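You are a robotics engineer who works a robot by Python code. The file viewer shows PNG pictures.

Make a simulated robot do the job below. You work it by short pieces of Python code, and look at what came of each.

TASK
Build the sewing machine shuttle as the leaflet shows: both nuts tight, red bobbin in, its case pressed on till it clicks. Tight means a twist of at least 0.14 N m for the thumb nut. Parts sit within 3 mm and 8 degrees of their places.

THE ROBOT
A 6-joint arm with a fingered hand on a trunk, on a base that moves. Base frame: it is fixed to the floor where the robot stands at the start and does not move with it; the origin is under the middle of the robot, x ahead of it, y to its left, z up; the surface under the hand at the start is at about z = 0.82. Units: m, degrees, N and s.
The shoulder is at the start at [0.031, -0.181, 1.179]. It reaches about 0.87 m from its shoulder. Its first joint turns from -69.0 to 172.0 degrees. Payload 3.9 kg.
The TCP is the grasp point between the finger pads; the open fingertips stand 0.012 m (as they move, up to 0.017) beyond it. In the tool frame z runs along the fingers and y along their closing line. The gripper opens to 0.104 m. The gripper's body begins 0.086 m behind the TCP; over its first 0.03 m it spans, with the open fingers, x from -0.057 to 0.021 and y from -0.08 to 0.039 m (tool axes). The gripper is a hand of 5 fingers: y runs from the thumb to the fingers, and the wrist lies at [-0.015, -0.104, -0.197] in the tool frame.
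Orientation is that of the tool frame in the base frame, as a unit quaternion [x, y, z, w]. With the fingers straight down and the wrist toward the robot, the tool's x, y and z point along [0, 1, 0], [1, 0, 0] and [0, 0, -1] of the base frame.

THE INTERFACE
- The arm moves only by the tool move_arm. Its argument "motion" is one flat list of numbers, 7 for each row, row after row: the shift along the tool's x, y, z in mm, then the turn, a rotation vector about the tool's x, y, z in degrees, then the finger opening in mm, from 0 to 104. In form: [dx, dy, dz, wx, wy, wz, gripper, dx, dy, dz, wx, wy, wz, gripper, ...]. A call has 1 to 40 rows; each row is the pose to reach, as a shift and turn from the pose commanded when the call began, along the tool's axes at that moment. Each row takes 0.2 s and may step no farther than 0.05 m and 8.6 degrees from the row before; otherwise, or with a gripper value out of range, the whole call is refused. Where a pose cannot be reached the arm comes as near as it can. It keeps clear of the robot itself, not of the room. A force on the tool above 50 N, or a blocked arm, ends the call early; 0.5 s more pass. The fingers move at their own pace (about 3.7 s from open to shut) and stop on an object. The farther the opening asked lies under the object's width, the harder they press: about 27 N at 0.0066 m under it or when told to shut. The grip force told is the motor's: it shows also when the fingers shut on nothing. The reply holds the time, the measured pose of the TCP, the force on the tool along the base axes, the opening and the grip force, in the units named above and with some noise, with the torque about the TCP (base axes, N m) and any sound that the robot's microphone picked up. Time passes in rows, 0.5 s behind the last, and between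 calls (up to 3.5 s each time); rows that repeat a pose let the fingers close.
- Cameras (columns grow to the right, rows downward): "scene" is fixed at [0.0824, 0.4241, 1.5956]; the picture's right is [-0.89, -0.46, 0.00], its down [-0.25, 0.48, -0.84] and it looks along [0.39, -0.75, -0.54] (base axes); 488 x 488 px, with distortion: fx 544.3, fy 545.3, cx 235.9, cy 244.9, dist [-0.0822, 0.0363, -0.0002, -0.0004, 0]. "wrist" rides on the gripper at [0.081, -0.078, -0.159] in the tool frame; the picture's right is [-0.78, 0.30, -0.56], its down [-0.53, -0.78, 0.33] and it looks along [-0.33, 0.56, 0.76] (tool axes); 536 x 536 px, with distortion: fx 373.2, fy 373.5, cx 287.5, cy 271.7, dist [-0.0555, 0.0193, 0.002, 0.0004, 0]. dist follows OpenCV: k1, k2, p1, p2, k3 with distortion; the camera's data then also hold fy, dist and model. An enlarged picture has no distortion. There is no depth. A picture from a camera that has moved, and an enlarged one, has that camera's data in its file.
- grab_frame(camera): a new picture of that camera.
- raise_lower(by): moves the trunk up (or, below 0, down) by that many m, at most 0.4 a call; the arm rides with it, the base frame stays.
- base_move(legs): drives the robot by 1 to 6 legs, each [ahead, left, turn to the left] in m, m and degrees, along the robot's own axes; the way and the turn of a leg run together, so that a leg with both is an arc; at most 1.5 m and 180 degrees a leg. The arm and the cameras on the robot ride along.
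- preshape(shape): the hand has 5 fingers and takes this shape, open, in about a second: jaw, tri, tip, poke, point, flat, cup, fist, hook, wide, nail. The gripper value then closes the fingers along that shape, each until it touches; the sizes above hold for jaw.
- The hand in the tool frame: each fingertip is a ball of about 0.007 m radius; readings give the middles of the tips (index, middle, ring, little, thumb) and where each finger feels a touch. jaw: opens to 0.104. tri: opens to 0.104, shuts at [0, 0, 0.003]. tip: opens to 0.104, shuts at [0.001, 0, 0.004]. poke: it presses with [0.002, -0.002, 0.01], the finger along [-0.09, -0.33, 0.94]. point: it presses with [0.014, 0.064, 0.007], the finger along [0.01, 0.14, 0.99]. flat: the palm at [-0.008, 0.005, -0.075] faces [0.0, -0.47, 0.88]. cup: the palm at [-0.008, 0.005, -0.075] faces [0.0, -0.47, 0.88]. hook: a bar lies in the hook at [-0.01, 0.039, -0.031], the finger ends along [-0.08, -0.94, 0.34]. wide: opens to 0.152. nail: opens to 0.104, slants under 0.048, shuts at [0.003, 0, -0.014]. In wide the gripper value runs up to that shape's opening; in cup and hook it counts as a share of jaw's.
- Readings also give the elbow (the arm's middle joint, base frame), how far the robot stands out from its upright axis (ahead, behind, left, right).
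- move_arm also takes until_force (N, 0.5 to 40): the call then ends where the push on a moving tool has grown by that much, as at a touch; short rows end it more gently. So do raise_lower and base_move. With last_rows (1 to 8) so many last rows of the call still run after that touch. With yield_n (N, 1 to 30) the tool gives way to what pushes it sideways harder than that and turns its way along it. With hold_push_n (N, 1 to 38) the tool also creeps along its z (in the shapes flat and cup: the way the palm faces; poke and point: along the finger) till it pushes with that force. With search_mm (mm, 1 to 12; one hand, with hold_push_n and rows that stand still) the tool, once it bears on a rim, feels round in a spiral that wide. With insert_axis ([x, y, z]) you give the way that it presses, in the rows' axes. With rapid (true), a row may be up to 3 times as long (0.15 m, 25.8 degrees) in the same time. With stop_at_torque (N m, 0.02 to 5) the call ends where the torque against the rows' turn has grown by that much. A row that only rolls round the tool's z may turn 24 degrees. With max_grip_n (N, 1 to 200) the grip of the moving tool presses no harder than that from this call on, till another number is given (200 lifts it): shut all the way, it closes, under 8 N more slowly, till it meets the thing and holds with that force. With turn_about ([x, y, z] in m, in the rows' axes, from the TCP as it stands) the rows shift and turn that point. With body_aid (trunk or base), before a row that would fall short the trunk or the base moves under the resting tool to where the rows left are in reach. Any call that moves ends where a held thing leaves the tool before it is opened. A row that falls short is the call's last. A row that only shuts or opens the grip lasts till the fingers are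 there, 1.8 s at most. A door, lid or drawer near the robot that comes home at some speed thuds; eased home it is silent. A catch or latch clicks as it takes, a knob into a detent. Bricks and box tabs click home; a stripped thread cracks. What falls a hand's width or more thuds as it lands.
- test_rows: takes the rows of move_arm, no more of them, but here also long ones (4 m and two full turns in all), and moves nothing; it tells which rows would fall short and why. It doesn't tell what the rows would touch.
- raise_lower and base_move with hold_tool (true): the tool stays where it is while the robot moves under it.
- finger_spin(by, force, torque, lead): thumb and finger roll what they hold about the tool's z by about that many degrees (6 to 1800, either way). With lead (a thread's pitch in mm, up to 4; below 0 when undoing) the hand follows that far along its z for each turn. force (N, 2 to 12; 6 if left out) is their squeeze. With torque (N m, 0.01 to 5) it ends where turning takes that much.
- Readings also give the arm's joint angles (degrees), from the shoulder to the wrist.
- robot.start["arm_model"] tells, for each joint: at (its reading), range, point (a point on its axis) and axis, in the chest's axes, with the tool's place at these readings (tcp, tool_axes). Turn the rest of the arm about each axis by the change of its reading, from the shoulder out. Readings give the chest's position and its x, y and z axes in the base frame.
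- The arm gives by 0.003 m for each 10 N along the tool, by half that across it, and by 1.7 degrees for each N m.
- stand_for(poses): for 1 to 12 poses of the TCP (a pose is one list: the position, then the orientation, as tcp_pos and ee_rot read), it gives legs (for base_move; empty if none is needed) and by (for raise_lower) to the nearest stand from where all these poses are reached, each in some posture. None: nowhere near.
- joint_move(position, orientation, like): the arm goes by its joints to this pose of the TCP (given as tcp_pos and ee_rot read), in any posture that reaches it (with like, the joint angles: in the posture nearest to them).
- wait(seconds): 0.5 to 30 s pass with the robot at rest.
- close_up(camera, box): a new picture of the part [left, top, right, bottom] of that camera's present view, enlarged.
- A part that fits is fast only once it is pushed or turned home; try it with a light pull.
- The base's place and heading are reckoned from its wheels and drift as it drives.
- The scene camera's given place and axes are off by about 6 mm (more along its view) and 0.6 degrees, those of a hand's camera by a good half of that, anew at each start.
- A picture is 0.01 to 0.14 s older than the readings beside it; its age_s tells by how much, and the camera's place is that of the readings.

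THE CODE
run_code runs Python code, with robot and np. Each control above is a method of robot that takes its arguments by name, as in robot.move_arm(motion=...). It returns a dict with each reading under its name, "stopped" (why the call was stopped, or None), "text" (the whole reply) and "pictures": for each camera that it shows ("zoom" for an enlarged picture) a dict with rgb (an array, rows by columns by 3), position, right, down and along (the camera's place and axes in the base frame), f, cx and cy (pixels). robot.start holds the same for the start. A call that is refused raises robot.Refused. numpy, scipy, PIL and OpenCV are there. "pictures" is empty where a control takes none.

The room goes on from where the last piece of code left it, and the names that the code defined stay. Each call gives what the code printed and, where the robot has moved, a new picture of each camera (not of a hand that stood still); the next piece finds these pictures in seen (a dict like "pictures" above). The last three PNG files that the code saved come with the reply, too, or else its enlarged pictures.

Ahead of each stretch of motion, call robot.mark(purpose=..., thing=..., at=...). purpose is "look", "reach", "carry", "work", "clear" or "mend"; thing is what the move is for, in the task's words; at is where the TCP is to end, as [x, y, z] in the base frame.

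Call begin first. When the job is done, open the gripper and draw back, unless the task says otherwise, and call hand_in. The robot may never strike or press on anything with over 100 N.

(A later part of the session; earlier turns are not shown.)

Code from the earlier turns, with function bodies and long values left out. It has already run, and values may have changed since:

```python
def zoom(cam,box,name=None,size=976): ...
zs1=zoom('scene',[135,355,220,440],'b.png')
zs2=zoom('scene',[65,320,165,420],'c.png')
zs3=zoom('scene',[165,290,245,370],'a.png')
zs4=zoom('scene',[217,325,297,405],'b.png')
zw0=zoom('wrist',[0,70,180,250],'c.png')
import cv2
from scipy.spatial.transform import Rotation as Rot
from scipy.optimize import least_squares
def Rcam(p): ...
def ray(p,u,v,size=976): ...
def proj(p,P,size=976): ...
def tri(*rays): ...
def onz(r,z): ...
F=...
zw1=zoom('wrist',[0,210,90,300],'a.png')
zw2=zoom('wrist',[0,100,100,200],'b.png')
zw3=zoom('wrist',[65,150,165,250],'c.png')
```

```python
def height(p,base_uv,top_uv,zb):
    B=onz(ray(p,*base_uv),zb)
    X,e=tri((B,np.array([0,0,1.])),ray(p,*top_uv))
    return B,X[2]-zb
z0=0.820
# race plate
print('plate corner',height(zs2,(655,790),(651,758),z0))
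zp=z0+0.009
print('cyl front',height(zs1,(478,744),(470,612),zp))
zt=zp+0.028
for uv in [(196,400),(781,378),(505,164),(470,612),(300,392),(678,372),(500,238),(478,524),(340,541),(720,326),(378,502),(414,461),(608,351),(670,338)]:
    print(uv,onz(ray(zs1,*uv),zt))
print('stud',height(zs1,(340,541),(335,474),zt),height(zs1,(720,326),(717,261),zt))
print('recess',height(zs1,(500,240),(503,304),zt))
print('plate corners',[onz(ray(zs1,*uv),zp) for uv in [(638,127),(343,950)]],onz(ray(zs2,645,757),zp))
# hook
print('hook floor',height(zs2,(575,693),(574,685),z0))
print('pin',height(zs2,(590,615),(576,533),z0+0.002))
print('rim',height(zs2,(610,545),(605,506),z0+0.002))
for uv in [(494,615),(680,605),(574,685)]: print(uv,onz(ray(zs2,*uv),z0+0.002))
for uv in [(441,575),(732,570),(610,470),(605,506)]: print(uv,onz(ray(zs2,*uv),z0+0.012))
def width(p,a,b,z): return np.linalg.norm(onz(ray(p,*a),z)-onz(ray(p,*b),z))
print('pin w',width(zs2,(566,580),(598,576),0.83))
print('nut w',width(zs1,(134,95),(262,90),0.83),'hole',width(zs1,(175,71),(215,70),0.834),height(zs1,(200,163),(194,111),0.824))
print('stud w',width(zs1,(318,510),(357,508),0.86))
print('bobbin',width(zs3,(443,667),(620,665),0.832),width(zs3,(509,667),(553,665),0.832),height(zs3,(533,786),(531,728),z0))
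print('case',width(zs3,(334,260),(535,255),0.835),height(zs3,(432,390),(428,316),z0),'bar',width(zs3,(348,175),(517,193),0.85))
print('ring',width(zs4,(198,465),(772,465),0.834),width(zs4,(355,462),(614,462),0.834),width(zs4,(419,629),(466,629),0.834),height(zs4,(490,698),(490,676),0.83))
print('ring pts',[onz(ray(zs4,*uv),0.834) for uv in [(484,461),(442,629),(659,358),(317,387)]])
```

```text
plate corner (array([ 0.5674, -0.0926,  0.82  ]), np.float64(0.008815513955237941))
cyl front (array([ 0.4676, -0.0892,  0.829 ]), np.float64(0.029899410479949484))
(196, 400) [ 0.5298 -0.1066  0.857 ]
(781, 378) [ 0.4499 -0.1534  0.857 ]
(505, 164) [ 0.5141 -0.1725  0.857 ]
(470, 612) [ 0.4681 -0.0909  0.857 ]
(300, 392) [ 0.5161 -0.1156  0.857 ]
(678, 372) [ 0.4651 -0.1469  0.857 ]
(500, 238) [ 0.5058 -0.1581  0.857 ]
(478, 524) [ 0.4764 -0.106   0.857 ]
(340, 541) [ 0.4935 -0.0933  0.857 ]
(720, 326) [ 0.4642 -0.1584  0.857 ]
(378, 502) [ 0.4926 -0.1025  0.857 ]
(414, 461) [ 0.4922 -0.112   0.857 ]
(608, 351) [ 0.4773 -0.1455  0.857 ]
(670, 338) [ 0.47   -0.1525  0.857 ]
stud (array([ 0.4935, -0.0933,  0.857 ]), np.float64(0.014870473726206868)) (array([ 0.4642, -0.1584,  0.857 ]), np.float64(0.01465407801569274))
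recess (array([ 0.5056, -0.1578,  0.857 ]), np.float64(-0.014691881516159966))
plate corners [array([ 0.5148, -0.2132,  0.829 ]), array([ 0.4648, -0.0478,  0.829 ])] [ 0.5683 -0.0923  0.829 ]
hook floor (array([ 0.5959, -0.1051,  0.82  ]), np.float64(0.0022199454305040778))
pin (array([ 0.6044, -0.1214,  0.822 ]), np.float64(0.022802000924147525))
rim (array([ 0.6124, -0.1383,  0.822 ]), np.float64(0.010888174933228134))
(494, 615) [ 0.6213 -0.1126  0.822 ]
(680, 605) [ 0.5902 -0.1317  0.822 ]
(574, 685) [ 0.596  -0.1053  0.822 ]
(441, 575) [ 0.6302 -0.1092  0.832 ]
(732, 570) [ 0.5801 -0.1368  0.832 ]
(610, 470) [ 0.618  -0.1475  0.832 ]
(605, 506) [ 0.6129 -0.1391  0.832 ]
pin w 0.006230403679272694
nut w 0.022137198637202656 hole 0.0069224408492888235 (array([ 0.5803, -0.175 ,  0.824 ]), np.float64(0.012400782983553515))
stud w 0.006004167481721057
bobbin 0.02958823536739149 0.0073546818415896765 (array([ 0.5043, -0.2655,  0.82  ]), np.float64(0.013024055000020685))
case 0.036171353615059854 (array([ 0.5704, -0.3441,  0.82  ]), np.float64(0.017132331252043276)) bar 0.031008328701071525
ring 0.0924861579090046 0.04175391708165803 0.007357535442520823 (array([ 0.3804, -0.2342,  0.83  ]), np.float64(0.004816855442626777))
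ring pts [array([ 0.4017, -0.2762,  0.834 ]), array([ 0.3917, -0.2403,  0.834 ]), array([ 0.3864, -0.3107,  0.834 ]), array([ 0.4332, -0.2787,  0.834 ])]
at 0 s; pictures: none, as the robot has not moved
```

```python
for p in (zw0,zw1,zw2,zw3): print(p['position'],p['along'],p['f'],p['cx'],p['cy'])
g=robot.grab_frame(camera='wrist'); print({k:v for k,v in g.items() if k!='pictures'})
AM=robot.start['arm_model']
def Ryaw(yaw):
    return Rot.from_euler('z',yaw,degrees=True).as_matrix()@np.array([[0,1,0],[1,0,0],[0,0,-1.]])
def fk(q,chest_p,chest_ax):
    T=np.eye(4); pts=[]
    for i in range(7):
        a=np.array(AM['axis'][i]);pt=np.array(AM['point'][i])
        pts.append((T@np.r_[pt,1])[:3])
        if np.linalg.norm(a)<0.5: continue
        R=Rot.from_rotvec(a/np.linalg.norm(a)*np.radians(q[i]-AM['at'][i])).as_matrix()
        M=np.eye(4);M[:3,:3]=R;M[:3,3]=pt-R@pt
        T=T@M
    C=np.array(chest_ax).T
    p=C@(T@np.r_[AM['tcp'],1])[:3]+chest_p
    R=C@T[:3,:3]@np.array(AM['tool_axes']).T
    return p,R,[C@x+chest_p for x in pts]
S=robot.start
print(fk(S['joint angles'],S['chest position'],S['chest axes']))
idx=[0,1,3,4,5,6]
def ik(pos,R,q0,S=S):
    lo=np.array(AM['range'])[idx,0];hi=np.array(AM['range'])[idx,1]
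    def f(x):
        q=np.zeros(7);q[idx]=x
        p,RR,_=fk(q,S['chest position'],S['chest axes'])
        return np.r_[(p-pos)*1000,np.degrees(Rot.from_matrix(RR.T@R).as_rotvec())*3]
    s=least_squares(f,np.clip(np.array(q0)[idx],lo+.01,hi-.01),bounds=(lo,hi))
    q=np.zeros(7);q[idx]=s.x
    return q,np.linalg.norm(s.fun)
q=np.array(S['joint angles'])
p0=np.array(S['tcp_pos']);p1=np.array([0.6,-0.12,0.95])
for s in np.linspace(0,1,8):
    q,e=ik(p0+(p1-p0)*s,Ryaw(-70*s),q);print(round(s,2),q.round(0),round(e,1))
qq=q
for name,P in dict(hook=[0.6,-0.12,0.845],race=[0.49,-0.13,0.87],ring=[0.40,-0.276,0.835],nutA=[0.72,-0.12,0.835],nutB=[0.58,-0.182,0.835],red=[0.505,-0.276,0.832],case=[0.57,-0.357,0.85]).items():
    for yaw in (-90,-70,-45,-24,0,30,60,90,120):
        q,e=ik(np.array(P),Ryaw(yaw),qq)
        print(name,yaw,q.round(0),round(e,1),fk(q,S['chest position'],S['chest axes'])[2][3].round(2))
```

```text
[ 0.1579 -0.4112  1.4997] [ 0.5555 -0.3325 -0.7622] 1047.3 839.2 593.7
[ 0.1579 -0.4112  1.4997] [ 0.5555 -0.3325 -0.7622] 2088.6 1658.3 366.9
[ 0.1579 -0.4112  1.4997] [ 0.5555 -0.3325 -0.7622] 1856.5 1484.3 893.9
[ 0.1579 -0.4112  1.4997] [ 0.5555 -0.3325 -0.7622] 1909.2 1166.7 643.7
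{'stopped': None, 'text': 'taken', 'taken': ''}
(array([ 0.236 , -0.4873,  1.3452]), array([[ 0.0002,  1.    ,  0.0004],
       [ 1.    , -0.0003, -0.0027],
       [-0.0027,  0.0004, -1.    ]]), [array([ 0.031 , -0.1117,  1.1793]), array([ 0.031 , -0.1814,  1.1793]), array([-0.0086, -0.2661,  1.2126]), array([-0.0819, -0.4638,  1.313 ]), array([-0.0216, -0.4735,  1.3941]), array([ 0.1315, -0.5018,  1.5425]), array([ 0.1646, -0.5019,  1.4986])])
0.0 [ 56. 119.   0. 101. 121. -99.   9.] 0.0
0.14 [  63.  101.    0.  120.  105. -106.   37.] 0.0
0.29 [ 44. 112.   0. 132. 100. -86.  57.] 0.0
0.43 [ 18. 140.   0. 138.  97. -55.  82.] 0.0
0.57 [  2. 147.   0. 141.  76. -44. 115.] 25.0
0.71 [-13. 147.   0. 138.  52. -39. 145.] 63.8
0.86 [-27. 147.   0. 131.  32. -32. 171.] 110.2
1.0 [-34. 147.   0. 121.  34. -17. 172.] 170.5
hook -90 [-46. 147.   0. 115.  51.  -9. 172.] 205.9 [ 0.26 -0.36  1.33]
hook -70 [-46. 147.   0. 114.  32. -13. 172.] 185.4 [ 0.26 -0.36  1.33]
hook -45 [-46. 147.   0. 115.   9. -21. 172.] 160.5 [ 0.26 -0.36  1.33]
hook -24 [-48. 147.   0. 115.  -9. -29. 172.] 142.1 [ 0.27 -0.36  1.32]
hook 0 [-51. 147.   0. 112. -28. -34. 172.] 128.3 [ 0.28 -0.36  1.31]
hook 30 [-53. 147.   0. 107. -50. -37. 172.] 128.2 [ 0.28 -0.36  1.3 ]
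hook 60 [-55. 147.   0. 102. -73. -40. 172.] 145.6 [ 0.28 -0.36  1.3 ]
hook 90 [-56. 147.   0.  98.  56.  45.  14.] 133.7 [ 0.29 -0.36  1.29]
hook 120 [-56. 147.   0.  95.  42.  48.  -0.] 150.9 [ 0.29 -0.36  1.29]
race -90 [-38. 147.   0. 131.  56. -22. 172.] 159.7 [ 0.24 -0.36  1.36]
race -70 [-40. 147.   0. 131.  36. -27. 172.] 136.3 [ 0.25 -0.36  1.36]
race -45 [-43. 147.   0. 131.  12. -35. 172.] 104.6 [ 0.26 -0.36  1.35]
race -24 [-46. 147.   0. 128.  -5. -37. 172.] 80.3 [ 0.26 -0.36  1.33]
race 0 [-47. 147.   0. 123. -21. -32. 168.] 60.0 [ 0.27 -0.36  1.33]
race 30 [-47. 147.   0. 118. -44. -28. 166.] 55.1 [ 0.27 -0.36  1.33]
race 60 [-48. 147.   0. 113. -74. -30. 172.] 78.6 [ 0.27 -0.36  1.33]
race 90 [-50. 147.   0. 110.  47.  36.  21.] 63.7 [ 0.27 -0.36  1.32]
race 120 [-50. 147.   0. 106.  30.  42.  11.] 84.1 [ 0.28 -0.36  1.31]
ring -90 [-44. 147.   0. 133.  64. -44. 172.] 61.4 [ 0.26 -0.36  1.34]
ring -70 [-47. 147.   0. 136.  46. -51. 172.] 36.1 [ 0.27 -0.36  1.33]
ring -45 [-52. 147.   0. 137.  27. -60. 168.] 2.3 [ 0.28 -0.36  1.31]
ring -24 [-52. 132.   0. 136.  11. -57. 145.] 0.0 [ 0.23 -0.43  1.28]
ring 0 [-48. 116.   0. 131.   0. -41. 116.] 0.0 [ 0.17 -0.48  1.24]
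ring 30 [-44. 108.   0. 125.   8. -16.  77.] 0.0 [ 0.13 -0.5   1.22]
ring 60 [-47. 116.   0. 111.  -2.  14.  70.] 0.0 [ 0.16 -0.48  1.25]
ring 90 [-52. 129.   0. 101.   4.  37.  47.] 0.0 [ 0.22 -0.44  1.27]
ring 120 [-58. 141.   0.  91.  -0.  55.  29.] 0.0 [ 0.27 -0.39  1.27]
nutA -90 [-52. 147.   0.  99.  49.   3. 172.] 261.9 [ 0.28 -0.36  1.31]
nutA -70 [-51. 147.   0.  98.  34.   0. 172.] 245.3 [ 0.28 -0.36  1.31]
nutA -45 [-48. 147.   0. 101.  12.  -9. 172.] 229.0 [ 0.27 -0.36  1.32]
nutA -24 [-50. 147.   0. 105. -12. -26. 172.] 217.3 [ 0.27 -0.36  1.32]
nutA 0 [-53. 147.   0. 103. -31. -36. 172.] 207.7 [ 0.28 -0.36  1.3 ]
nutA 30 [-59. 147.   0.  89.  76.  43.  47.] 209.3 [ 0.29 -0.36  1.27]
nutA 60 [-60. 147.   0.  88.  70.  48.  28.] 204.0 [ 0.29 -0.36  1.27]
nutA 90 [-61. 147.   0.  86.  61.  52.  11.] 210.0 [ 0.3  -0.36  1.27]
nutA 120 [-61. 147.   0.  85.  50.  53.  -6.] 224.8 [ 0.3  -0.36  1.27]
nutB -90 [-48. 147.   0. 114.  52. -16. 172.] 164.0 [ 0.27 -0.36  1.33]
nutB -70 [-48. 147.   0. 113.  33. -19. 172.] 141.1 [ 0.27 -0.36  1.32]
nutB -45 [-50. 147.   0. 112.  11. -24. 172.] 112.5 [ 0.27 -0.36  1.32]
nutB -24 [-52. 147.   0. 110.  -7. -27. 172.] 91.8 [ 0.28 -0.36  1.31]
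nutB 0 [-53. 147.   0. 107. -26. -28. 172.] 78.2 [ 0.28 -0.36  1.3 ]
nutB 30 [-55. 147.   0. 103. -50. -30. 172.] 83.9 [ 0.28 -0.36  1.3 ]
nutB 60 [-56. 147.   0.  98. -75. -35. 172.] 108.3 [ 0.29 -0.36  1.29]
nutB 90 [-60. 147.   0.  91.  49.  45.  20.] 86.5 [ 0.29 -0.36  1.27]
nutB 120 [-60. 147.   0.  87.  35.  50.   7.] 108.4 [ 0.29 -0.36  1.27]
red -90 [-48. 147.   0. 120.  58. -33. 172.] 88.7 [ 0.27 -0.36  1.33]
red -70 [-50. 147.   0. 121.  40. -38. 172.] 63.3 [ 0.27 -0.36  1.32]
red -45 [-53. 147.   0. 119.  23. -41. 166.] 32.9 [ 0.28 -0.36  1.31]
red -24 [-53. 147.   0. 116.  14. -37. 155.] 8.7 [ 0.28 -0.36  1.3 ]
red 0 [-54. 141.   0. 109.  -8. -23. 149.] 0.0 [ 0.27 -0.39  1.29]
red 30 [-53. 142.   0. 100. -56. -13. 172.] 26.9 [ 0.27 -0.38  1.3 ]
red 60 [-57. 142.   0.  99.  49.  26.  39.] 0.0 [ 0.27 -0.39  1.28]
red 90 [-64. 147.   0.  79.  26.  52.  40.] 0.0 [ 0.3  -0.36  1.25]
red 120 [-66. 147.   0.  73.  16.  63.  22.] 28.8 [ 0.3  -0.36  1.25]
case -90 [-51. 147.   0. 108.  57. -35. 172.] 74.6 [ 0.28 -0.36  1.31]
case -70 [-53. 147.   0. 107.  46. -35. 164.] 50.2 [ 0.28 -0.36  1.3 ]
case -45 [-54. 147.   0. 104.  36. -31. 151.] 19.2 [ 0.28 -0.36  1.3 ]
case -24 [-55. 145.   0. 100.  25. -23. 140.] 0.0 [ 0.28 -0.37  1.29]
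case 0 [-55. 141.   0.  87. -25.  -4. 166.] 8.9 [ 0.27 -0.39  1.28]
case 30 [-57. 141.   0.  91.  67.  18.  48.] 0.0 [ 0.27 -0.39  1.28]
case 60 [-66. 142.   0.  69.  35.  46.  57.] 2.7 [ 0.29 -0.39  1.24]
case 90 [-66. 144.   0.  64.  23.  57.  42.] 30.7 [ 0.29 -0.38  1.24]
case 120 [-66. 147.   0.  60.  10.  66.  25.] 51.6 [ 0.3  -0.36  1.24]
at 0 s; pictures: none, as the robot has not moved
```

```python
AX=np.array(AM['axis'])[idx];AX/=np.linalg.norm(AX,axis=1)[:,None]
PT=np.array(AM['point'])[idx];AT=np.array(AM['at'])[idx]
LO=np.array(AM['range'])[idx,0];HI=np.array(AM['range'])[idx,1]
TA=np.array(AM['tool_axes']).T; u_,s_,v_=np.linalg.svd(TA);TA=u_@v_
def skew(a): return np.array([[0,-a[2],a[1]],[a[2],0,-a[0]],[-a[1],a[0],0]])
def fkb(Q):
    N=len(Q);R=np.tile(np.eye(3),(N,1,1));t=np.zeros((N,3));A=[];P=[]
    for i in range(6):
        A.append(R@AX[i]);P.append(R@PT[i]+t)
        th=np.radians(Q[:,i]-AT[i])[:,None,None];K=skew(AX[i])
        Ri=np.eye(3)+np.sin(th)*K+(1-np.cos(th))*(K@K)
        ti=PT[i]-Ri@PT[i]
        t=np.einsum('nij,nj->ni',R,ti)+t;R=R@Ri
    return R@np.array(AM['tcp'])+t,R@TA,np.stack(A,1),np.stack(P,1)
def ikb(pc,Rc,Q,it=40):
    Q=Q.copy();w=0.2
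    for k in range(it):
        p,R,A,P=fkb(Q)
        e=np.c_[pc-p,w*Rot.from_matrix(Rc@R.transpose(0,2,1)).as_rotvec()]
        J=np.concatenate([np.cross(A,p[:,None]-P),w*A],2).transpose(0,2,1)
        lam=1e-6+0.3*(e**2).sum(1)
        H=J.transpose(0,2,1)@J+lam[:,None,None]*np.eye(6)
        d=np.linalg.solve(H,(J.transpose(0,2,1)@e[:,:,None]))[:,:,0]
        Q=np.clip(Q+np.degrees(d),LO,HI)
    sv=np.linalg.svd(J,compute_uv=False)[:,-1]
    return Q,np.linalg.norm(e,axis=1)*1000,sv,P
def tochest(pos,R,S=S,base=(0,0,0),dz=0):
    Rb=Rot.from_euler('z',base[2],degrees=True).as_matrix()
    C=Rb@np.array(S['chest axes']).T; cp=Rb@np.array(S['chest position'])+[base[0],base[1],dz]
    return C.T@(np.array(pos)-cp),C.T@R,C,cp
rng=np.random.default_rng(0)
SEED=LO+(HI-LO)*rng.random((60,6))
def allsol(pos,R,**k):
    pc,Rc,C,cp=tochest(pos,R,**k)
    Q,e,sv,P=ikb(pc,Rc,SEED)
    out=[]
    for i in np.where(e<0.5)[0]:
        if all(np.abs(Q[i]-o[0]).max()>3 for o in out): out.append((Q[i],sv[i],C@P[i,2]+cp))
    return out
PP=dict(hook=[0.6,-0.12,0.845],race=[0.49,-0.13,0.87],ring=[0.40,-0.276,0.835],nutA=[0.72,-0.12,0.835],nutB=[0.58,-0.182,0.835],red=[0.505,-0.276,0.832],case=[0.57,-0.357,0.85])
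for name in ('hook','race','ring','nutA','case'):
    for yaw in (-90,-70,-45,-24,0,30,66,110):
        print(name,yaw,[(o[0].round(0).astype(int).tolist(),round(float(o[1]),3),o[2].round(2).tolist()) for o in allsol(PP[name],Ryaw(yaw))])
def quat(R): return Rot.from_matrix(R).as_quat().tolist()
poses=[PP['hook']+quat(Ryaw(-70)),PP['race']+quat(Ryaw(-24)),PP['ring']+quat(Ryaw(-4)),PP['nutA']+quat(Ryaw(-24)),PP['nutB']+quat(Ryaw(-24)),PP['red']+quat(Ryaw(-24)),PP['case']+quat(Ryaw(-80))]
print(robot.stand_for(poses=poses))
```

```text
hook -90 [([52, -14, 66, 129, 112, -100], 0.068, [0.29, -0.1, 0.98]), ([54, -22, 44, -51, -104, 99], 0.064, [0.28, -0.06, 1.0])]
hook -70 [([44, -15, 80, 131, 104, -121], 0.09, [0.26, -0.1, 0.95])]
hook -45 [([37, -11, 91, 144, 95, -144], 0.101, [0.23, -0.12, 0.92])]
hook -24 [([35, -5, 94, 161, 90, -161], 0.099, [0.22, -0.15, 0.91]), ([35, -22, 82, -37, -80, 25], 0.105, [0.21, -0.06, 0.93])]
hook 0 [([35, -17, 89, -17, -82, 0], 0.104, [0.22, -0.08, 0.92])]
hook 30 [([38, 9, 81, -153, 83, 151], 0.106, [0.24, -0.23, 0.92]), ([38, -9, 89, 9, -89, -25], 0.105, [0.23, -0.13, 0.92])]
hook 66 [([48, 10, 61, -137, 90, 113], 0.088, [0.28, -0.24, 0.96]), ([46, -1, 77, 33, -100, -54], 0.097, [0.27, -0.17, 0.95])]
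hook 110 [([72, 8, 15, -144, 99, 63], 0.016, [0.35, -0.22, 1.08]), ([67, -2, 38, 36, -109, -99], 0.031, [0.34, -0.17, 1.05])]
race -90 []
race -70 []
race -45 [([21, -18, 121, 136, 102, -157], 0.063, [0.15, -0.08, 0.89])]
race -24 [([20, -6, 122, 160, 102, -167], 0.062, [0.15, -0.15, 0.87])]
race 0 []
race 30 [([24, 16, 109, -147, 93, 162], 0.09, [0.17, -0.27, 0.89]), ([24, -12, 117, 6, -104, -26], 0.071, [0.17, -0.11, 0.88])]
race 66 [([32, 17, 93, -129, 100, 127], 0.108, [0.2, -0.28, 0.91]), ([30, 0, 110, 37, -114, -44], 0.075, [0.2, -0.18, 0.9])]
race 110 []
ring -90 [([17, -12, 108, -54, -111, 68], 0.096, [0.13, -0.11, 0.87])]
ring -70 [([12, -12, 116, -48, -102, 50], 0.086, [0.11, -0.11, 0.86])]
ring -45 [([7, -8, 125, -32, -97, 31], 0.073, [0.08, -0.14, 0.85])]
ring -24 [([4, 2, 131, -12, -96, 20], 0.06, [0.06, -0.19, 0.85]), ([-52, 132, 136, 11, -57, 145], 0.067, [0.23, -0.43, 1.28]), ([3, 46, 129, -157, 91, -133], 0.058, [0.06, -0.42, 0.95])]
ring 0 [([-1, 21, 135, 15, -90, 15], 0.046, [0.03, -0.3, 0.87]), ([-1, 59, 123, -138, 69, -150], 0.053, [0.04, -0.46, 1.01]), ([-48, 116, 131, 0, -41, 116], 0.053, [0.17, -0.48, 1.24])]
ring 30 [([-2, 62, 112, -111, 57, 167], 0.052, [0.04, -0.47, 1.02]), ([-43, 142, 128, 157, 21, -41], 0.057, [0.24, -0.39, 1.33]), ([-5, 45, 132, 48, -73, 1], 0.041, [0.02, -0.42, 0.94]), ([-44, 108, 125, 8, -16, 77], 0.02, [0.13, -0.5, 1.22])]
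ring 66 [([9, 50, 97, -97, 81, 119], 0.067, [0.08, -0.43, 0.97]), ([-48, 143, 102, -145, -28, -128], 0.074, [0.26, -0.38, 1.32]), ([6, 48, 121, 77, -83, -38], 0.052, [0.07, -0.43, 0.96]), ([-48, 119, 110, 0, 19, 64], 0.037, [0.17, -0.47, 1.25])]
ring 110 [([-56, 137, 94, 2, 50, 35], 0.081, [0.26, -0.41, 1.27])]
nutA -90 []
nutA -70 []
nutA -45 [([66, -7, 36, 148, 75, -128], 0.033, [0.33, -0.14, 1.05]), ([70, -16, 14, -42, -65, 71], 0.017, [0.33, -0.09, 1.08])]
nutA -24 [([58, -3, 50, 162, 70, -153], 0.063, [0.32, -0.16, 1.01]), ([60, -14, 37, -31, -64, 40], 0.056, [0.31, -0.1, 1.02])]
nutA 0 [([57, -11, 46, -12, -63, 9], 0.068, [0.31, -0.12, 1.01])]
nutA 30 [([64, 6, 30, -154, 60, 139], 0.04, [0.33, -0.21, 1.04]), ([63, -5, 41, 14, -66, -28], 0.048, [0.33, -0.15, 1.03])]
nutA 66 []
nutA 110 []
case -90 [([44, 16, 80, 154, 112, -112], 0.098, [0.26, -0.28, 0.95]), ([45, 3, 67, -36, -103, 78], 0.096, [0.27, -0.2, 0.95])]
case -70 [([39, 4, 78, -31, -96, 60], 0.107, [0.24, -0.21, 0.93])]
case -45 [([34, 9, 89, -16, -90, 38], 0.104, [0.22, -0.23, 0.91])]
case -24 [([31, 35, 90, -160, 82, -159], 0.095, [0.18, -0.37, 0.95]), ([31, 15, 94, 1, -86, 22], 0.098, [0.2, -0.27, 0.91]), ([-55, 145, 100, 25, -23, 140], 0.05, [0.28, -0.37, 1.29])]
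case 0 [([30, 23, 96, 23, -83, 2], 0.092, [0.19, -0.31, 0.92])]
case 30 [([36, 39, 68, -121, 76, 136], 0.085, [0.19, -0.39, 0.98]), ([-57, 141, 91, 67, 18, 48], 0.019, [0.27, -0.39, 1.28]), ([34, 29, 88, 47, -86, -27], 0.087, [0.2, -0.34, 0.94])]
case 66 [([51, 34, 42, -120, 94, 92], 0.059, [0.25, -0.37, 1.01]), ([49, 28, 67, 58, -101, -67], 0.063, [0.26, -0.34, 0.99])]
case 110 []
{'stopped': None, 'text': 'legs: [[0.0, -0.075, 0.0], [0.0, 0.0, 15.0]]\nby: 0.0', 'legs': [[0.0, -0.075, 0.0], [0.0, 0.0, 15.0]], 'by': 0.0, 'pictures': {}}
at 0 s; pictures: scene, wrist
```

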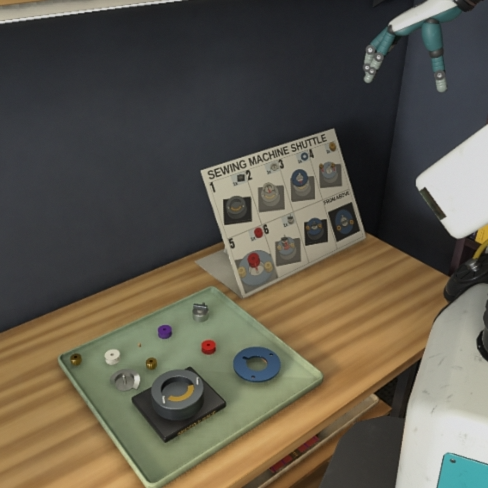

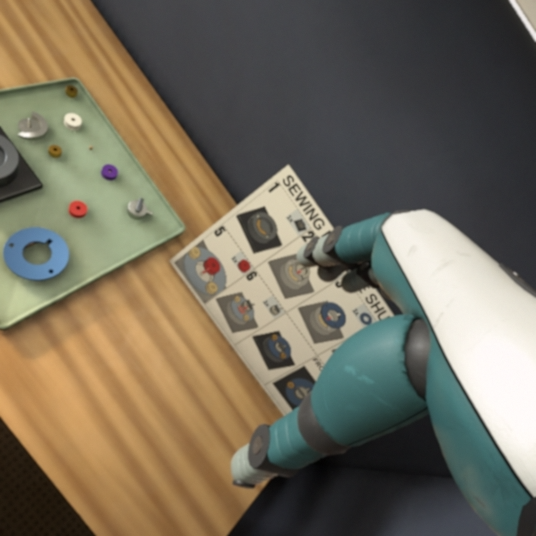

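```python
sc=robot.start['pictures']['scene'];wr=robot.start['pictures']['wrist']
for n,uv in dict(front1=(420,352),front2=(200,487),corner=(448,275),back1=(2,331),back2=(222,242),side=(368,234),t1=(57,358),t2=(212,287),t3=(325,377),t4=(153,487),l1=(243,297),l2=(365,237),l3=(194,261)).items():
    print(n,onz(ray(sc,*uv,size=None),0.82))
for n,uv in dict(front1=(0,420),front2=(85,535),back1=(82,0),back2=(228,200),side=(228,535),side2=(270,480)).items():
    print('w',n,onz(ray(wr,*uv,size=None),0.82))
print('leaf top',tri(ray(sc,202,169,None),ray(wr,288,165,None)))
# shelf edge as two planes
def plane(p,a,b):
    o,d1=ray(p,*a,None);_,d2=ray(p,*b,None);n=np.cross(d1,d2);return o,n/np.linalg.norm(n)
for z in (1.3,1.35,1.4,1.45): print(z,onz(ray(sc,2,23,None),z),onz(ray(sc,180,1,None),z),onz(ray(wr,510,1,None),z),onz(ray(wr,534,40,None),z))
a=zoom('scene',[0,0,244,244],'a.png');a=zoom('scene',[244,244,488,488],'b.png');zh0=zoom('scene',[350,0,470,120],'c.png')
need=[('hook',-70),('race',-24),('ring',-4),('nutA',0),('nutB',0),('red',-24),('case',-80)]
for base in [(0,0,0),(0.04,0.0,0),(0.04,0.08,0),(0.06,0.14,0),(0.06,0.14,-15)]:
  for dz in (0,0.05,0.09,0.13,0.165):
    out=[]
    for n,yaw in need:
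        pc,Rc,C,cp=tochest(PP[n],Ryaw(yaw),base=base,dz=dz)
        Q,e,sv,P=ikb(pc,Rc,np.array([[30,5,80,-10,-80,20.]]),60)
        out.append(f"{n}:{Q[0].round(0).astype(int).tolist()} z{(C@P[0,2]+cp)[2]:.2f}"+('' if e[0]<.5 else ' FAIL'))
    print(base,dz,' | '.join(out))
```

```text
293 -0.8269  0.82  ]
leaf top (array([ 0.6576, -0.5254,  1.083 ]), [np.float64(7.79), np.float64(7.79)])
1.3 [ 1.4969 -0.7644  1.3   ] [ 1.2298 -1.3417  1.3   ] [ 1.7455 -0.9019  1.3   ] [ 1.6647 -1.0325  1.3   ]
1.35 [ 1.2576 -0.5634  1.35  ] [ 1.0357 -1.043   1.35  ] [ 1.348 -0.779  1.35 ] [ 1.2874 -0.8769  1.35  ]
1.4 [ 1.0184 -0.3623  1.4   ] [ 0.8416 -0.7443  1.4   ] [ 0.9505 -0.6562  1.4   ] [ 0.9101 -0.7214  1.4   ]
1.45 [ 0.7791 -0.1613  1.45  ] [ 0.6476 -0.4456  1.45  ] [ 0.553  -0.5333  1.45  ] [ 0.5329 -0.5658  1.45  ]
(0, 0, 0) 0 hook:[46, -23, 59, -55, -95, 77] z0.97 FAIL | race:[21, -23, 110, -44, -87, 10] z0.90 FAIL | ring:[0, 17, 134, 10, -92, 15] z0.86 | nutA:[57, -11, 46, -12, -63, 9] z1.01 | nutB:[31, -8, 95, -8, -85, -1] z0.90 | red:[20, 1, 110, -13, -90, 20] z0.87 | case:[42, 3, 73, -34, -100, 69] z0.94
(0, 0, 0) 0.05 hook:[44, -22, 53, -54, -89, 82] z1.01 | race:[16, -23, 106, -42, -79, 14] z0.94 FAIL | ring:[-5, 14, 128, 8, -82, 12] z0.91 | nutA:[57, -10, 37, -13, -54, 10] z1.05 | nutB:[27, -7, 91, -7, -77, 0] z0.94 | red:[16, 1, 105, -13, -82, 22] z0.91 | case:[39, 3, 68, -34, -93, 74] z0.97
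(0, 0, 0) 0.09 hook:[43, -21, 47, -53, -85, 87] z1.05 | race:[13, -23, 102, -41, -74, 18] z0.97 FAIL | ring:[-7, 12, 123, 6, -74, 11] z0.95 | nutA:[60, -10, 24, -14, -43, 13] z1.11 | nutB:[25, -7, 86, -7, -70, 1] z0.97 | red:[13, 1, 100, -14, -74, 24] z0.95 | case:[38, 3, 63, -34, -88, 77] z1.01
(0, 0, 0) 0.13 hook:[44, -20, 39, -53, -79, 93] z1.09 | race:[11, -23, 97, -39, -68, 22] z1.01 FAIL | ring:[-8, 11, 116, 5, -67, 9] z0.99 | nutA:[73, -9, 2, -20, -20, 24] z1.15 FAIL | nutB:[24, -6, 80, -7, -63, 1] z1.01 | red:[12, 1, 93, -14, -67, 26] z0.99 | case:[37, 3, 56, -34, -82, 82] z1.05
(0, 0, 0) 0.165 hook:[46, -19, 28, -53, -74, 99] z1.13 | race:[9, -23, 92, -39, -63, 26] z1.04 FAIL | ring:[-8, 9, 110, 4, -60, 8] z1.02 | nutA:[59, -9, 9, -21, -25, 22] z1.20 FAIL | nutB:[24, -6, 73, -7, -56, 2] z1.04 | red:[11, 1, 87, -15, -61, 28] z1.02 | case:[38, 3, 48, -35, -76, 86] z1.08
(0.04, 0.0, 0) 0 hook:[38, -23, 71, -59, -96, 71] z0.94 FAIL | race:[17, -23, 118, -47, -87, 3] z0.89 FAIL | ring:[-9, 23, 141, 12, -89, 21] z0.88 | nutA:[48, -13, 64, -13, -71, 6] z0.97 | nutB:[25, -9, 105, -9, -88, -2] z0.88 | red:[14, 2, 118, -13, -93, 20] z0.86 | case:[35, 4, 84, -34, -104, 67] z0.91
(0.04, 0.0, 0) 0.05 hook:[35, -23, 66, -58, -91, 77] z0.98 FAIL | race:[10, -23, 114, -44, -79, 8] z0.93 FAIL | ring:[-13, 18, 135, 8, -79, 16] z0.92 | nutA:[46, -12, 57, -13, -63, 7] z1.01 | nutB:[21, -9, 100, -8, -80, -2] z0.92 | red:[9, 1, 113, -13, -83, 22] z0.90 | case:[32, 4, 80, -33, -98, 71] z0.95
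(0.04, 0.0, 0) 0.09 hook:[34, -23, 61, -57, -87, 82] z1.02 FAIL | race:[6, -23, 110, -42, -73, 13] z0.97 FAIL | ring:[-15, 15, 129, 6, -72, 13] z0.96 | nutA:[46, -11, 50, -14, -55, 9] z1.04 | nutB:[19, -8, 95, -8, -73, -1] z0.96 | red:[7, 1, 108, -13, -76, 24] z0.94 | case:[30, 3, 75, -33, -92, 75] z0.98
(0.04, 0.0, 0) 0.13 hook:[34, -22, 54, -56, -82, 87] z1.06 | race:[4, -23, 105, -41, -67, 18] z1.00 FAIL | ring:[-16, 12, 122, 5, -65, 11] z1.00 | nutA:[47, -11, 41, -15, -47, 11] z1.09 | nutB:[17, -7, 90, -7, -65, 0] z1.00 | red:[5, 1, 102, -14, -68, 26] z0.98 | case:[29, 3, 69, -33, -86, 79] z1.02
(0.04, 0.0, 0) 0.165 hook:[34, -21, 47, -56, -78, 92] z1.09 | race:[2, -23, 99, -40, -62, 23] z1.04 FAIL | ring:[-16, 10, 116, 4, -58, 10] z1.03 | nutA:[50, -10, 27, -16, -37, 15] z1.14 | nutB:[17, -7, 84, -7, -59, 1] z1.03 | red:[4, 1, 95, -15, -62, 27] z1.01 | case:[29, 3, 62, -34, -81, 83] z1.06
(0.04, 0.08, 0) 0 hook:[37, -17, 77, -51, -97, 65] z0.93 | race:[17, -18, 122, -30, -96, 9] z0.88 | ring:[-35, 82, 136, 22, -50, 68] z1.01 FAIL | nutA:[48, -3, 66, -3, -72, 1] z0.96 | nutB:[24, 7, 106, 7, -88, 2] z0.88 | red:[10, 23, 117, 7, -89, 31] z0.88 | case:[36, 15, 81, -23, -101, 66] z0.92
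(0.04, 0.08, 0) 0.05 hook:[34, -16, 73, -50, -91, 70] z0.97 | race:[11, -16, 118, -28, -87, 13] z0.92 | ring:[-29, 60, 129, 19, -53, 49] z1.07 | nutA:[46, -3, 60, -3, -64, 2] z1.00 | nutB:[21, 6, 101, 6, -80, 1] z0.92 | red:[7, 21, 112, 3, -80, 30] z0.92 | case:[33, 14, 76, -23, -94, 70] z0.96
(0.04, 0.08, 0) 0.09 hook:[32, -15, 68, -49, -87, 75] z1.00 | race:[7, -15, 114, -27, -80, 16] z0.95 | ring:[-23, 44, 124, 19, -56, 33] z1.04 | nutA:[45, -3, 53, -4, -57, 2] z1.04 | nutB:[19, 6, 96, 6, -73, 1] z0.96 | red:[5, 18, 106, 1, -73, 29] z0.96 | case:[31, 13, 71, -24, -88, 73] z1.00
(0.04, 0.08, 0) 0.13 hook:[32, -14, 62, -49, -82, 80] z1.04 | race:[4, -13, 109, -26, -73, 19] z0.99 | ring:[-21, 35, 118, 17, -54, 25] z1.05 | nutA:[46, -3, 44, -4, -49, 3] z1.08 | nutB:[17, 5, 90, 5, -66, 0] z0.99 | red:[4, 16, 100, -1, -66, 29] z0.99 | case:[31, 13, 65, -25, -82, 77] z1.03
(0.04, 0.08, 0) 0.165 hook:[32, -13, 55, -49, -77, 85] z1.07 | race:[3, -12, 104, -26, -67, 23] z1.02 | ring:[-19, 30, 112, 16, -50, 19] z1.07 | nutA:[49, -3, 31, -4, -39, 4] z1.13 | nutB:[17, 5, 84, 5, -59, -1] z1.03 | red:[4, 15, 93, -2, -60, 29] z1.02 | case:[31, 12, 58, -26, -76, 80] z1.07
(0.06, 0.14, 0) 0 hook:[34, -10, 85, -44, -99, 60] z0.91 | race:[13, 0, 128, -14, -102, 17] z0.86 | ring:[-35, 84, 131, 25, -52, 66] z1.03 FAIL | nutA:[44, 4, 73, 4, -75, -1] z0.94 | nutB:[20, 21, 109, 20, -86, 7] z0.89 | red:[0, 44, 118, 21, -78, 43] z0.94 | case:[33, 24, 82, -13, -99, 67] z0.93
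(0.06, 0.14, 0) 0.05 hook:[30, -9, 81, -43, -93, 65] z0.95 | race:[7, 0, 124, -14, -92, 19] z0.90 | ring:[-46, 86, 122, 10, -34, 79] z1.12 FAIL | nutA:[42, 4, 67, 4, -68, -2] z0.99 | nutB:[16, 19, 103, 18, -78, 4] z0.93 | red:[0, 37, 112, 16, -73, 38] z0.96 | case:[30, 23, 77, -15, -92, 70] z0.97
(0.06, 0.14, 0) 0.09 hook:[28, -9, 76, -43, -88, 70] z0.98 | race:[3, 0, 119, -14, -84, 21] z0.94 | ring:[-46, 77, 116, 4, -29, 77] z1.20 FAIL | nutA:[41, 4, 61, 4, -61, -2] z1.02 | nutB:[15, 17, 98, 16, -71, 3] z0.96 | red:[-1, 33, 106, 12, -67, 35] z0.99 | case:[29, 21, 72, -16, -86, 72] z1.00
(0.06, 0.14, 0) 0.13 hook:[27, -8, 70, -43, -82, 74] z1.02 | race:[1, 0, 114, -15, -76, 23] z0.98 | ring:[-32, 54, 114, 20, -37, 39] z1.14 | nutA:[42, 3, 52, 4, -53, -3] z1.06 | nutB:[14, 16, 92, 15, -64, 1] z1.00 | red:[0, 28, 100, 9, -61, 33] z1.02 | case:[29, 20, 65, -17, -79, 75] z1.04
(0.06, 0.14, 0) 0.165 hook:[27, -7, 64, -43, -77, 79] z1.05 | race:[-1, 0, 108, -15, -69, 25] z1.01 | ring:[-26, 45, 108, 22, -38, 27] z1.13 | nutA:[44, 3, 43, 5, -45, -3] z1.11 | nutB:[14, 14, 86, 15, -59, -1] z1.03 | red:[0, 25, 93, 7, -56, 31] z1.04 | case:[29, 19, 58, -19, -73, 78] z1.07
(0.06, 0.14, -15) 0 hook:[39, -23, 70, -55, -88, 59] z0.95 FAIL | race:[21, -23, 116, -28, -92, -3] z0.90 FAIL | ring:[1, 38, 126, 35, -78, 12] z0.92 | nutA:[55, -13, 52, -4, -66, -7] z1.00 | nutB:[33, -4, 95, 5, -87, -13] z0.90 | red:[23, 9, 105, 3, -87, 10] z0.88 | case:[47, 3, 64, -30, -89, 59] z0.96
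(0.06, 0.14, -15) 0.05 hook:[36, -23, 65, -54, -83, 64] z0.99 FAIL | race:[15, -23, 112, -26, -84, -1] z0.93 | ring:[-1, 32, 120, 31, -73, 5] z0.95 | nutA:[54, -12, 44, -3, -57, -7] z1.04 | nutB:[29, -4, 90, 5, -79, -14] z0.94 | red:[20, 8, 100, 2, -79, 10] z0.92 | case:[45, 3, 59, -31, -82, 63] z1.00
(0.06, 0.14, -15) 0.09 hook:[35, -23, 60, -54, -78, 69] z1.02 | race:[12, -21, 108, -24, -77, 2] z0.97 | ring:[-2, 28, 115, 28, -69, 1] z0.97 | nutA:[56, -12, 33, -3, -49, -7] z1.09 | nutB:[28, -4, 85, 6, -72, -15] z0.98 | red:[18, 7, 95, 1, -72, 10] z0.96 | case:[44, 3, 53, -31, -76, 67] z1.03
(0.06, 0.14, -15) 0.13 hook:[35, -21, 53, -54, -73, 74] z1.06 | race:[9, -19, 103, -23, -71, 5] z1.00 | ring:[-2, 24, 109, 26, -64, -4] z1.01 | nutA:[58, -11, 23, -3, -40, -7] z1.18 FAIL | nutB:[27, -3, 79, 6, -65, -16] z1.01 | red:[17, 7, 89, 1, -64, 10] z0.99 | case:[44, 3, 45, -33, -69, 71] z1.07
(0.06, 0.14, -15) 0.165 hook:[36, -20, 45, -55, -68, 80] z1.09 | race:[8, -17, 98, -22, -65, 7] z1.03 | ring:[-2, 21, 103, 26, -59, -7] z1.03 | nutA:[69, -11, 2, -2, -20, -5] z1.27 FAIL | nutB:[26, -3, 72, 7, -59, -16] z1.05 | red:[17, 6, 82, 0, -58, 10] z1.03 | case:[45, 3, 35, -35, -62, 76] z1.11
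at 0 s; pictures: a.png, b.png, c.png
```

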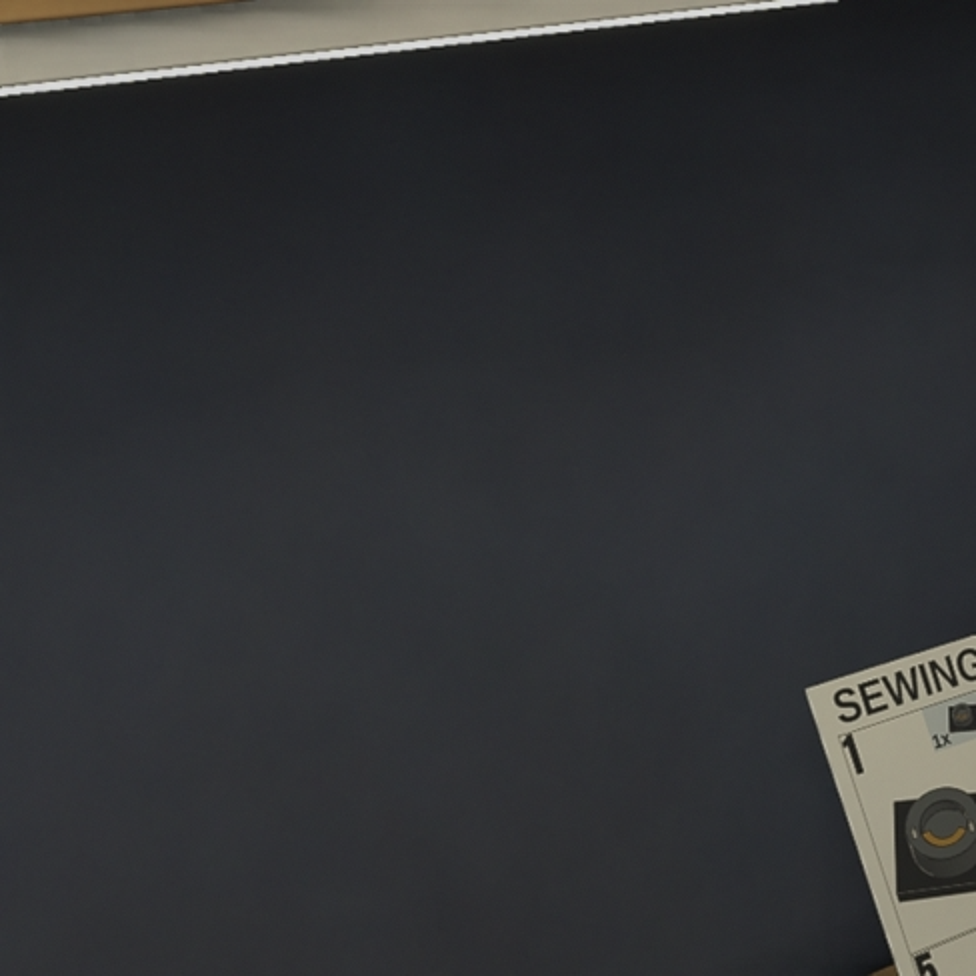

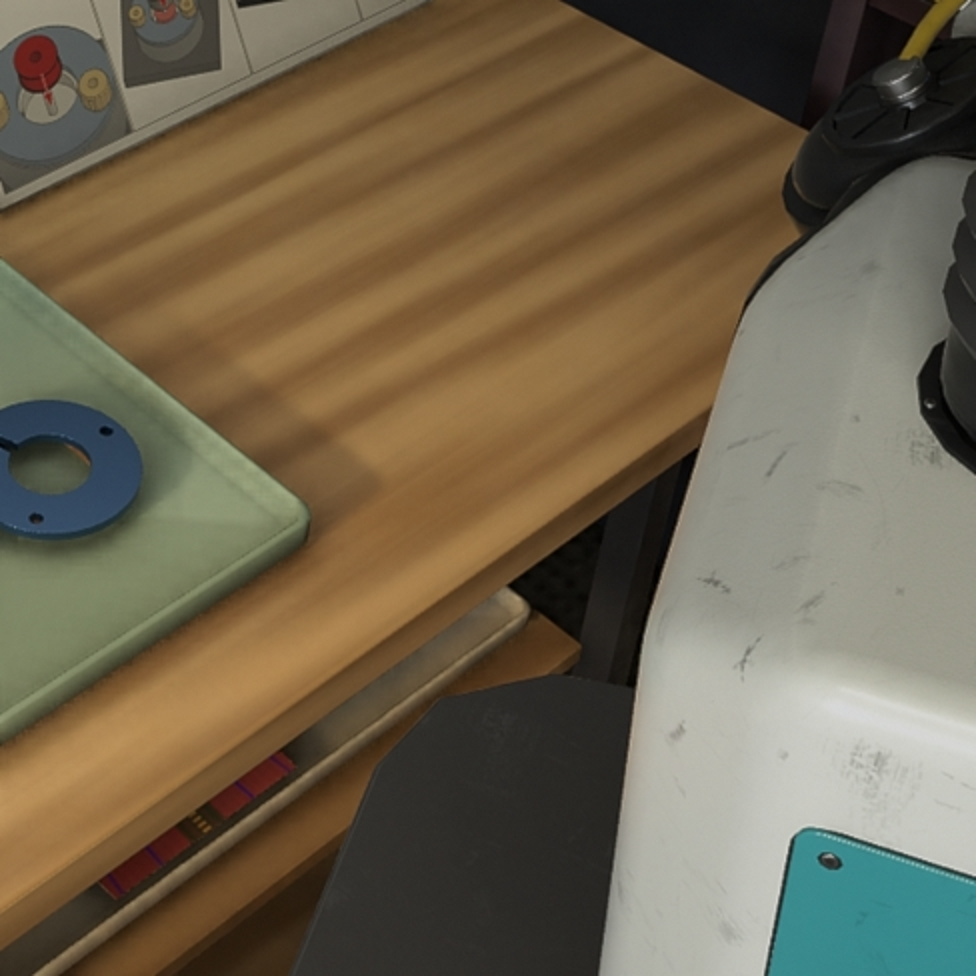

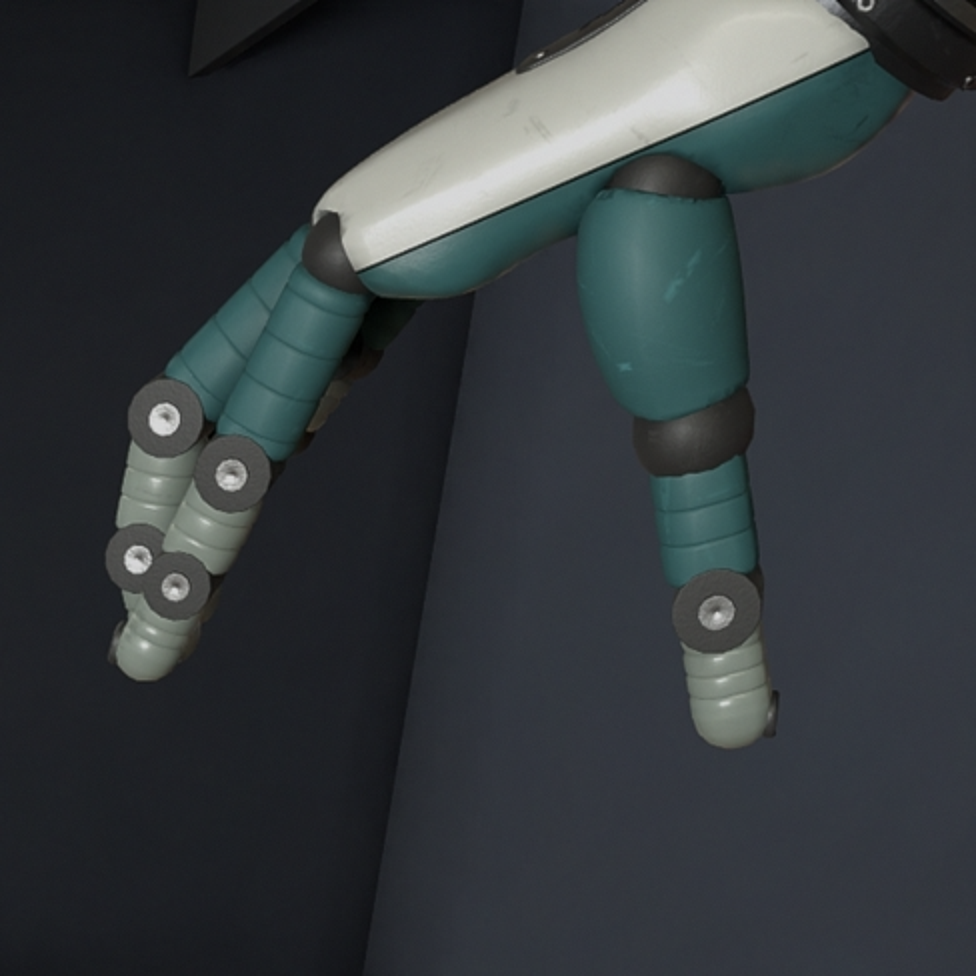

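```python
for n,uv in dict(front1=(420,347),front2=(244,470),corner=(448,275),back1=(2,331),back2=(222,242),side=(368,234),t1=(57,358),t2=(212,287),t3=(322,377),t4=(153,487),l1=(243,297),l2=(365,237),l3=(194,261)).items():
    print(n,onz(ray(sc,*uv,size=None),0.82))
for n,uv in dict(front1=(0,420),front2=(85,535),back1=(82,0),back2=(228,200),side=(228,535),side2=(270,480)).items():
    print('w',n,onz(ray(wr,*uv,size=None),0.82))
for z in (0.15,0.2,0.25,0.3): print(z,'base',[onz(ray(a,*uv),z)[:2].round(3) for uv in [(296,975),(375,770),(437,702),(560,675)]],'shelf',[onz(ray(a,*uv),z)[:2].round(3) for uv in [(580,648),(150,960)]])
for s in np.linspace(0,1,6):
  for P,yaw in [((0.55,-0.2,1.05),-30)]:
    Pn=p0+(np.array(P)-p0)*s
    print(Pn.round(2),[(o[0].round(0).astype(int).tolist(),round(float(o[1]),3),o[2].round(2).tolist()) for o in allsol(Pn,Ryaw(yaw*s))])
```

```text
front1 [ 0.1263 -0.4845  0.82  ]
front2 [ 0.3202 -0.0604  0.82  ]
corner [ 0.1173 -0.7765  0.82  ]
back1 [ 0.9332 -0.118   0.82  ]
back2 [ 0.6857 -0.6524  0.82  ]
side [ 0.3491 -0.8746  0.82  ]
t1 [ 0.7699 -0.1131  0.82  ]
t2 [ 0.6105 -0.4662  0.82  ]
t3 [ 0.279  -0.3129  0.82  ]
t4 [0.4333 0.0341 0.82  ]
l1 [ 0.528 -0.466  0.82 ]
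l2 [ 0.3521 -0.8553  0.82  ]
l3 [ 0.7052 -0.5403  0.82  ]
w front1 [ 0.1592 -0.3771  0.82  ]
w front2 [ 0.0679 -0.5586  0.82  ]
w back1 [0.9579 0.0138 0.82  ]
w back2 [ 0.7261 -0.5018  0.82  ]
w side [ 0.1256 -0.7785  0.82  ]
w side2 [ 0.2293 -0.8269  0.82  ]
0.15 base [array([ 0.299, -0.515]), array([ 0.304, -0.716]), array([ 0.28 , -0.805]), array([ 0.195, -0.881])] shelf [array([ 0.187, -0.918]), array([ 0.4  , -0.477])]
0.2 base [array([ 0.291, -0.483]), array([ 0.297, -0.677]), array([ 0.273, -0.763]), array([ 0.191, -0.836])] shelf [array([ 0.184, -0.872]), array([ 0.389, -0.445])]
0.25 base [array([ 0.284, -0.45 ]), array([ 0.289, -0.637]), array([ 0.266, -0.72 ]), array([ 0.187, -0.791])] shelf [array([ 0.18 , -0.825]), array([ 0.378, -0.414])]
0.3 base [array([ 0.276, -0.418]), array([ 0.281, -0.598]), array([ 0.259, -0.678]), array([ 0.184, -0.746])] shelf [array([ 0.176, -0.779]), array([ 0.367, -0.383])]
[ 0.23 -0.49  1.34] [([52, 114, 78, -69, 105, 168], 0.066, [-0.05, -0.48, 1.29]), ([56, 119, 101, 121, -99, 9], 0.05, [-0.08, -0.47, 1.3])]
[ 0.3  -0.43  1.28] [([51, 107, 95, -76, 98, -171], 0.042, [-0.02, -0.5, 1.27]), ([58, 105, 119, 108, -99, 32], 0.018, [-0.02, -0.5, 1.25])]
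[ 0.36 -0.38  1.22] [([32, 116, 106, -74, 77, -153], 0.053, [-0.01, -0.48, 1.32]), ([37, 118, 130, 104, -74, 49], 0.03, [-0.03, -0.47, 1.33])]
[ 0.42 -0.32  1.17] [([9, 137, 111, -69, 50, -137], 0.076, [0.04, -0.41, 1.42]), ([12, 144, 134, 99, -42, 71], 0.04, [0.02, -0.38, 1.45])]
[ 0.49 -0.26  1.11] []
[ 0.55 -0.2   1.05] [([54, -15, 100, -35, -114, 14], 0.094, [0.29, -0.1, 0.99])]
at 0 s; pictures: none, as the robot has not moved
```

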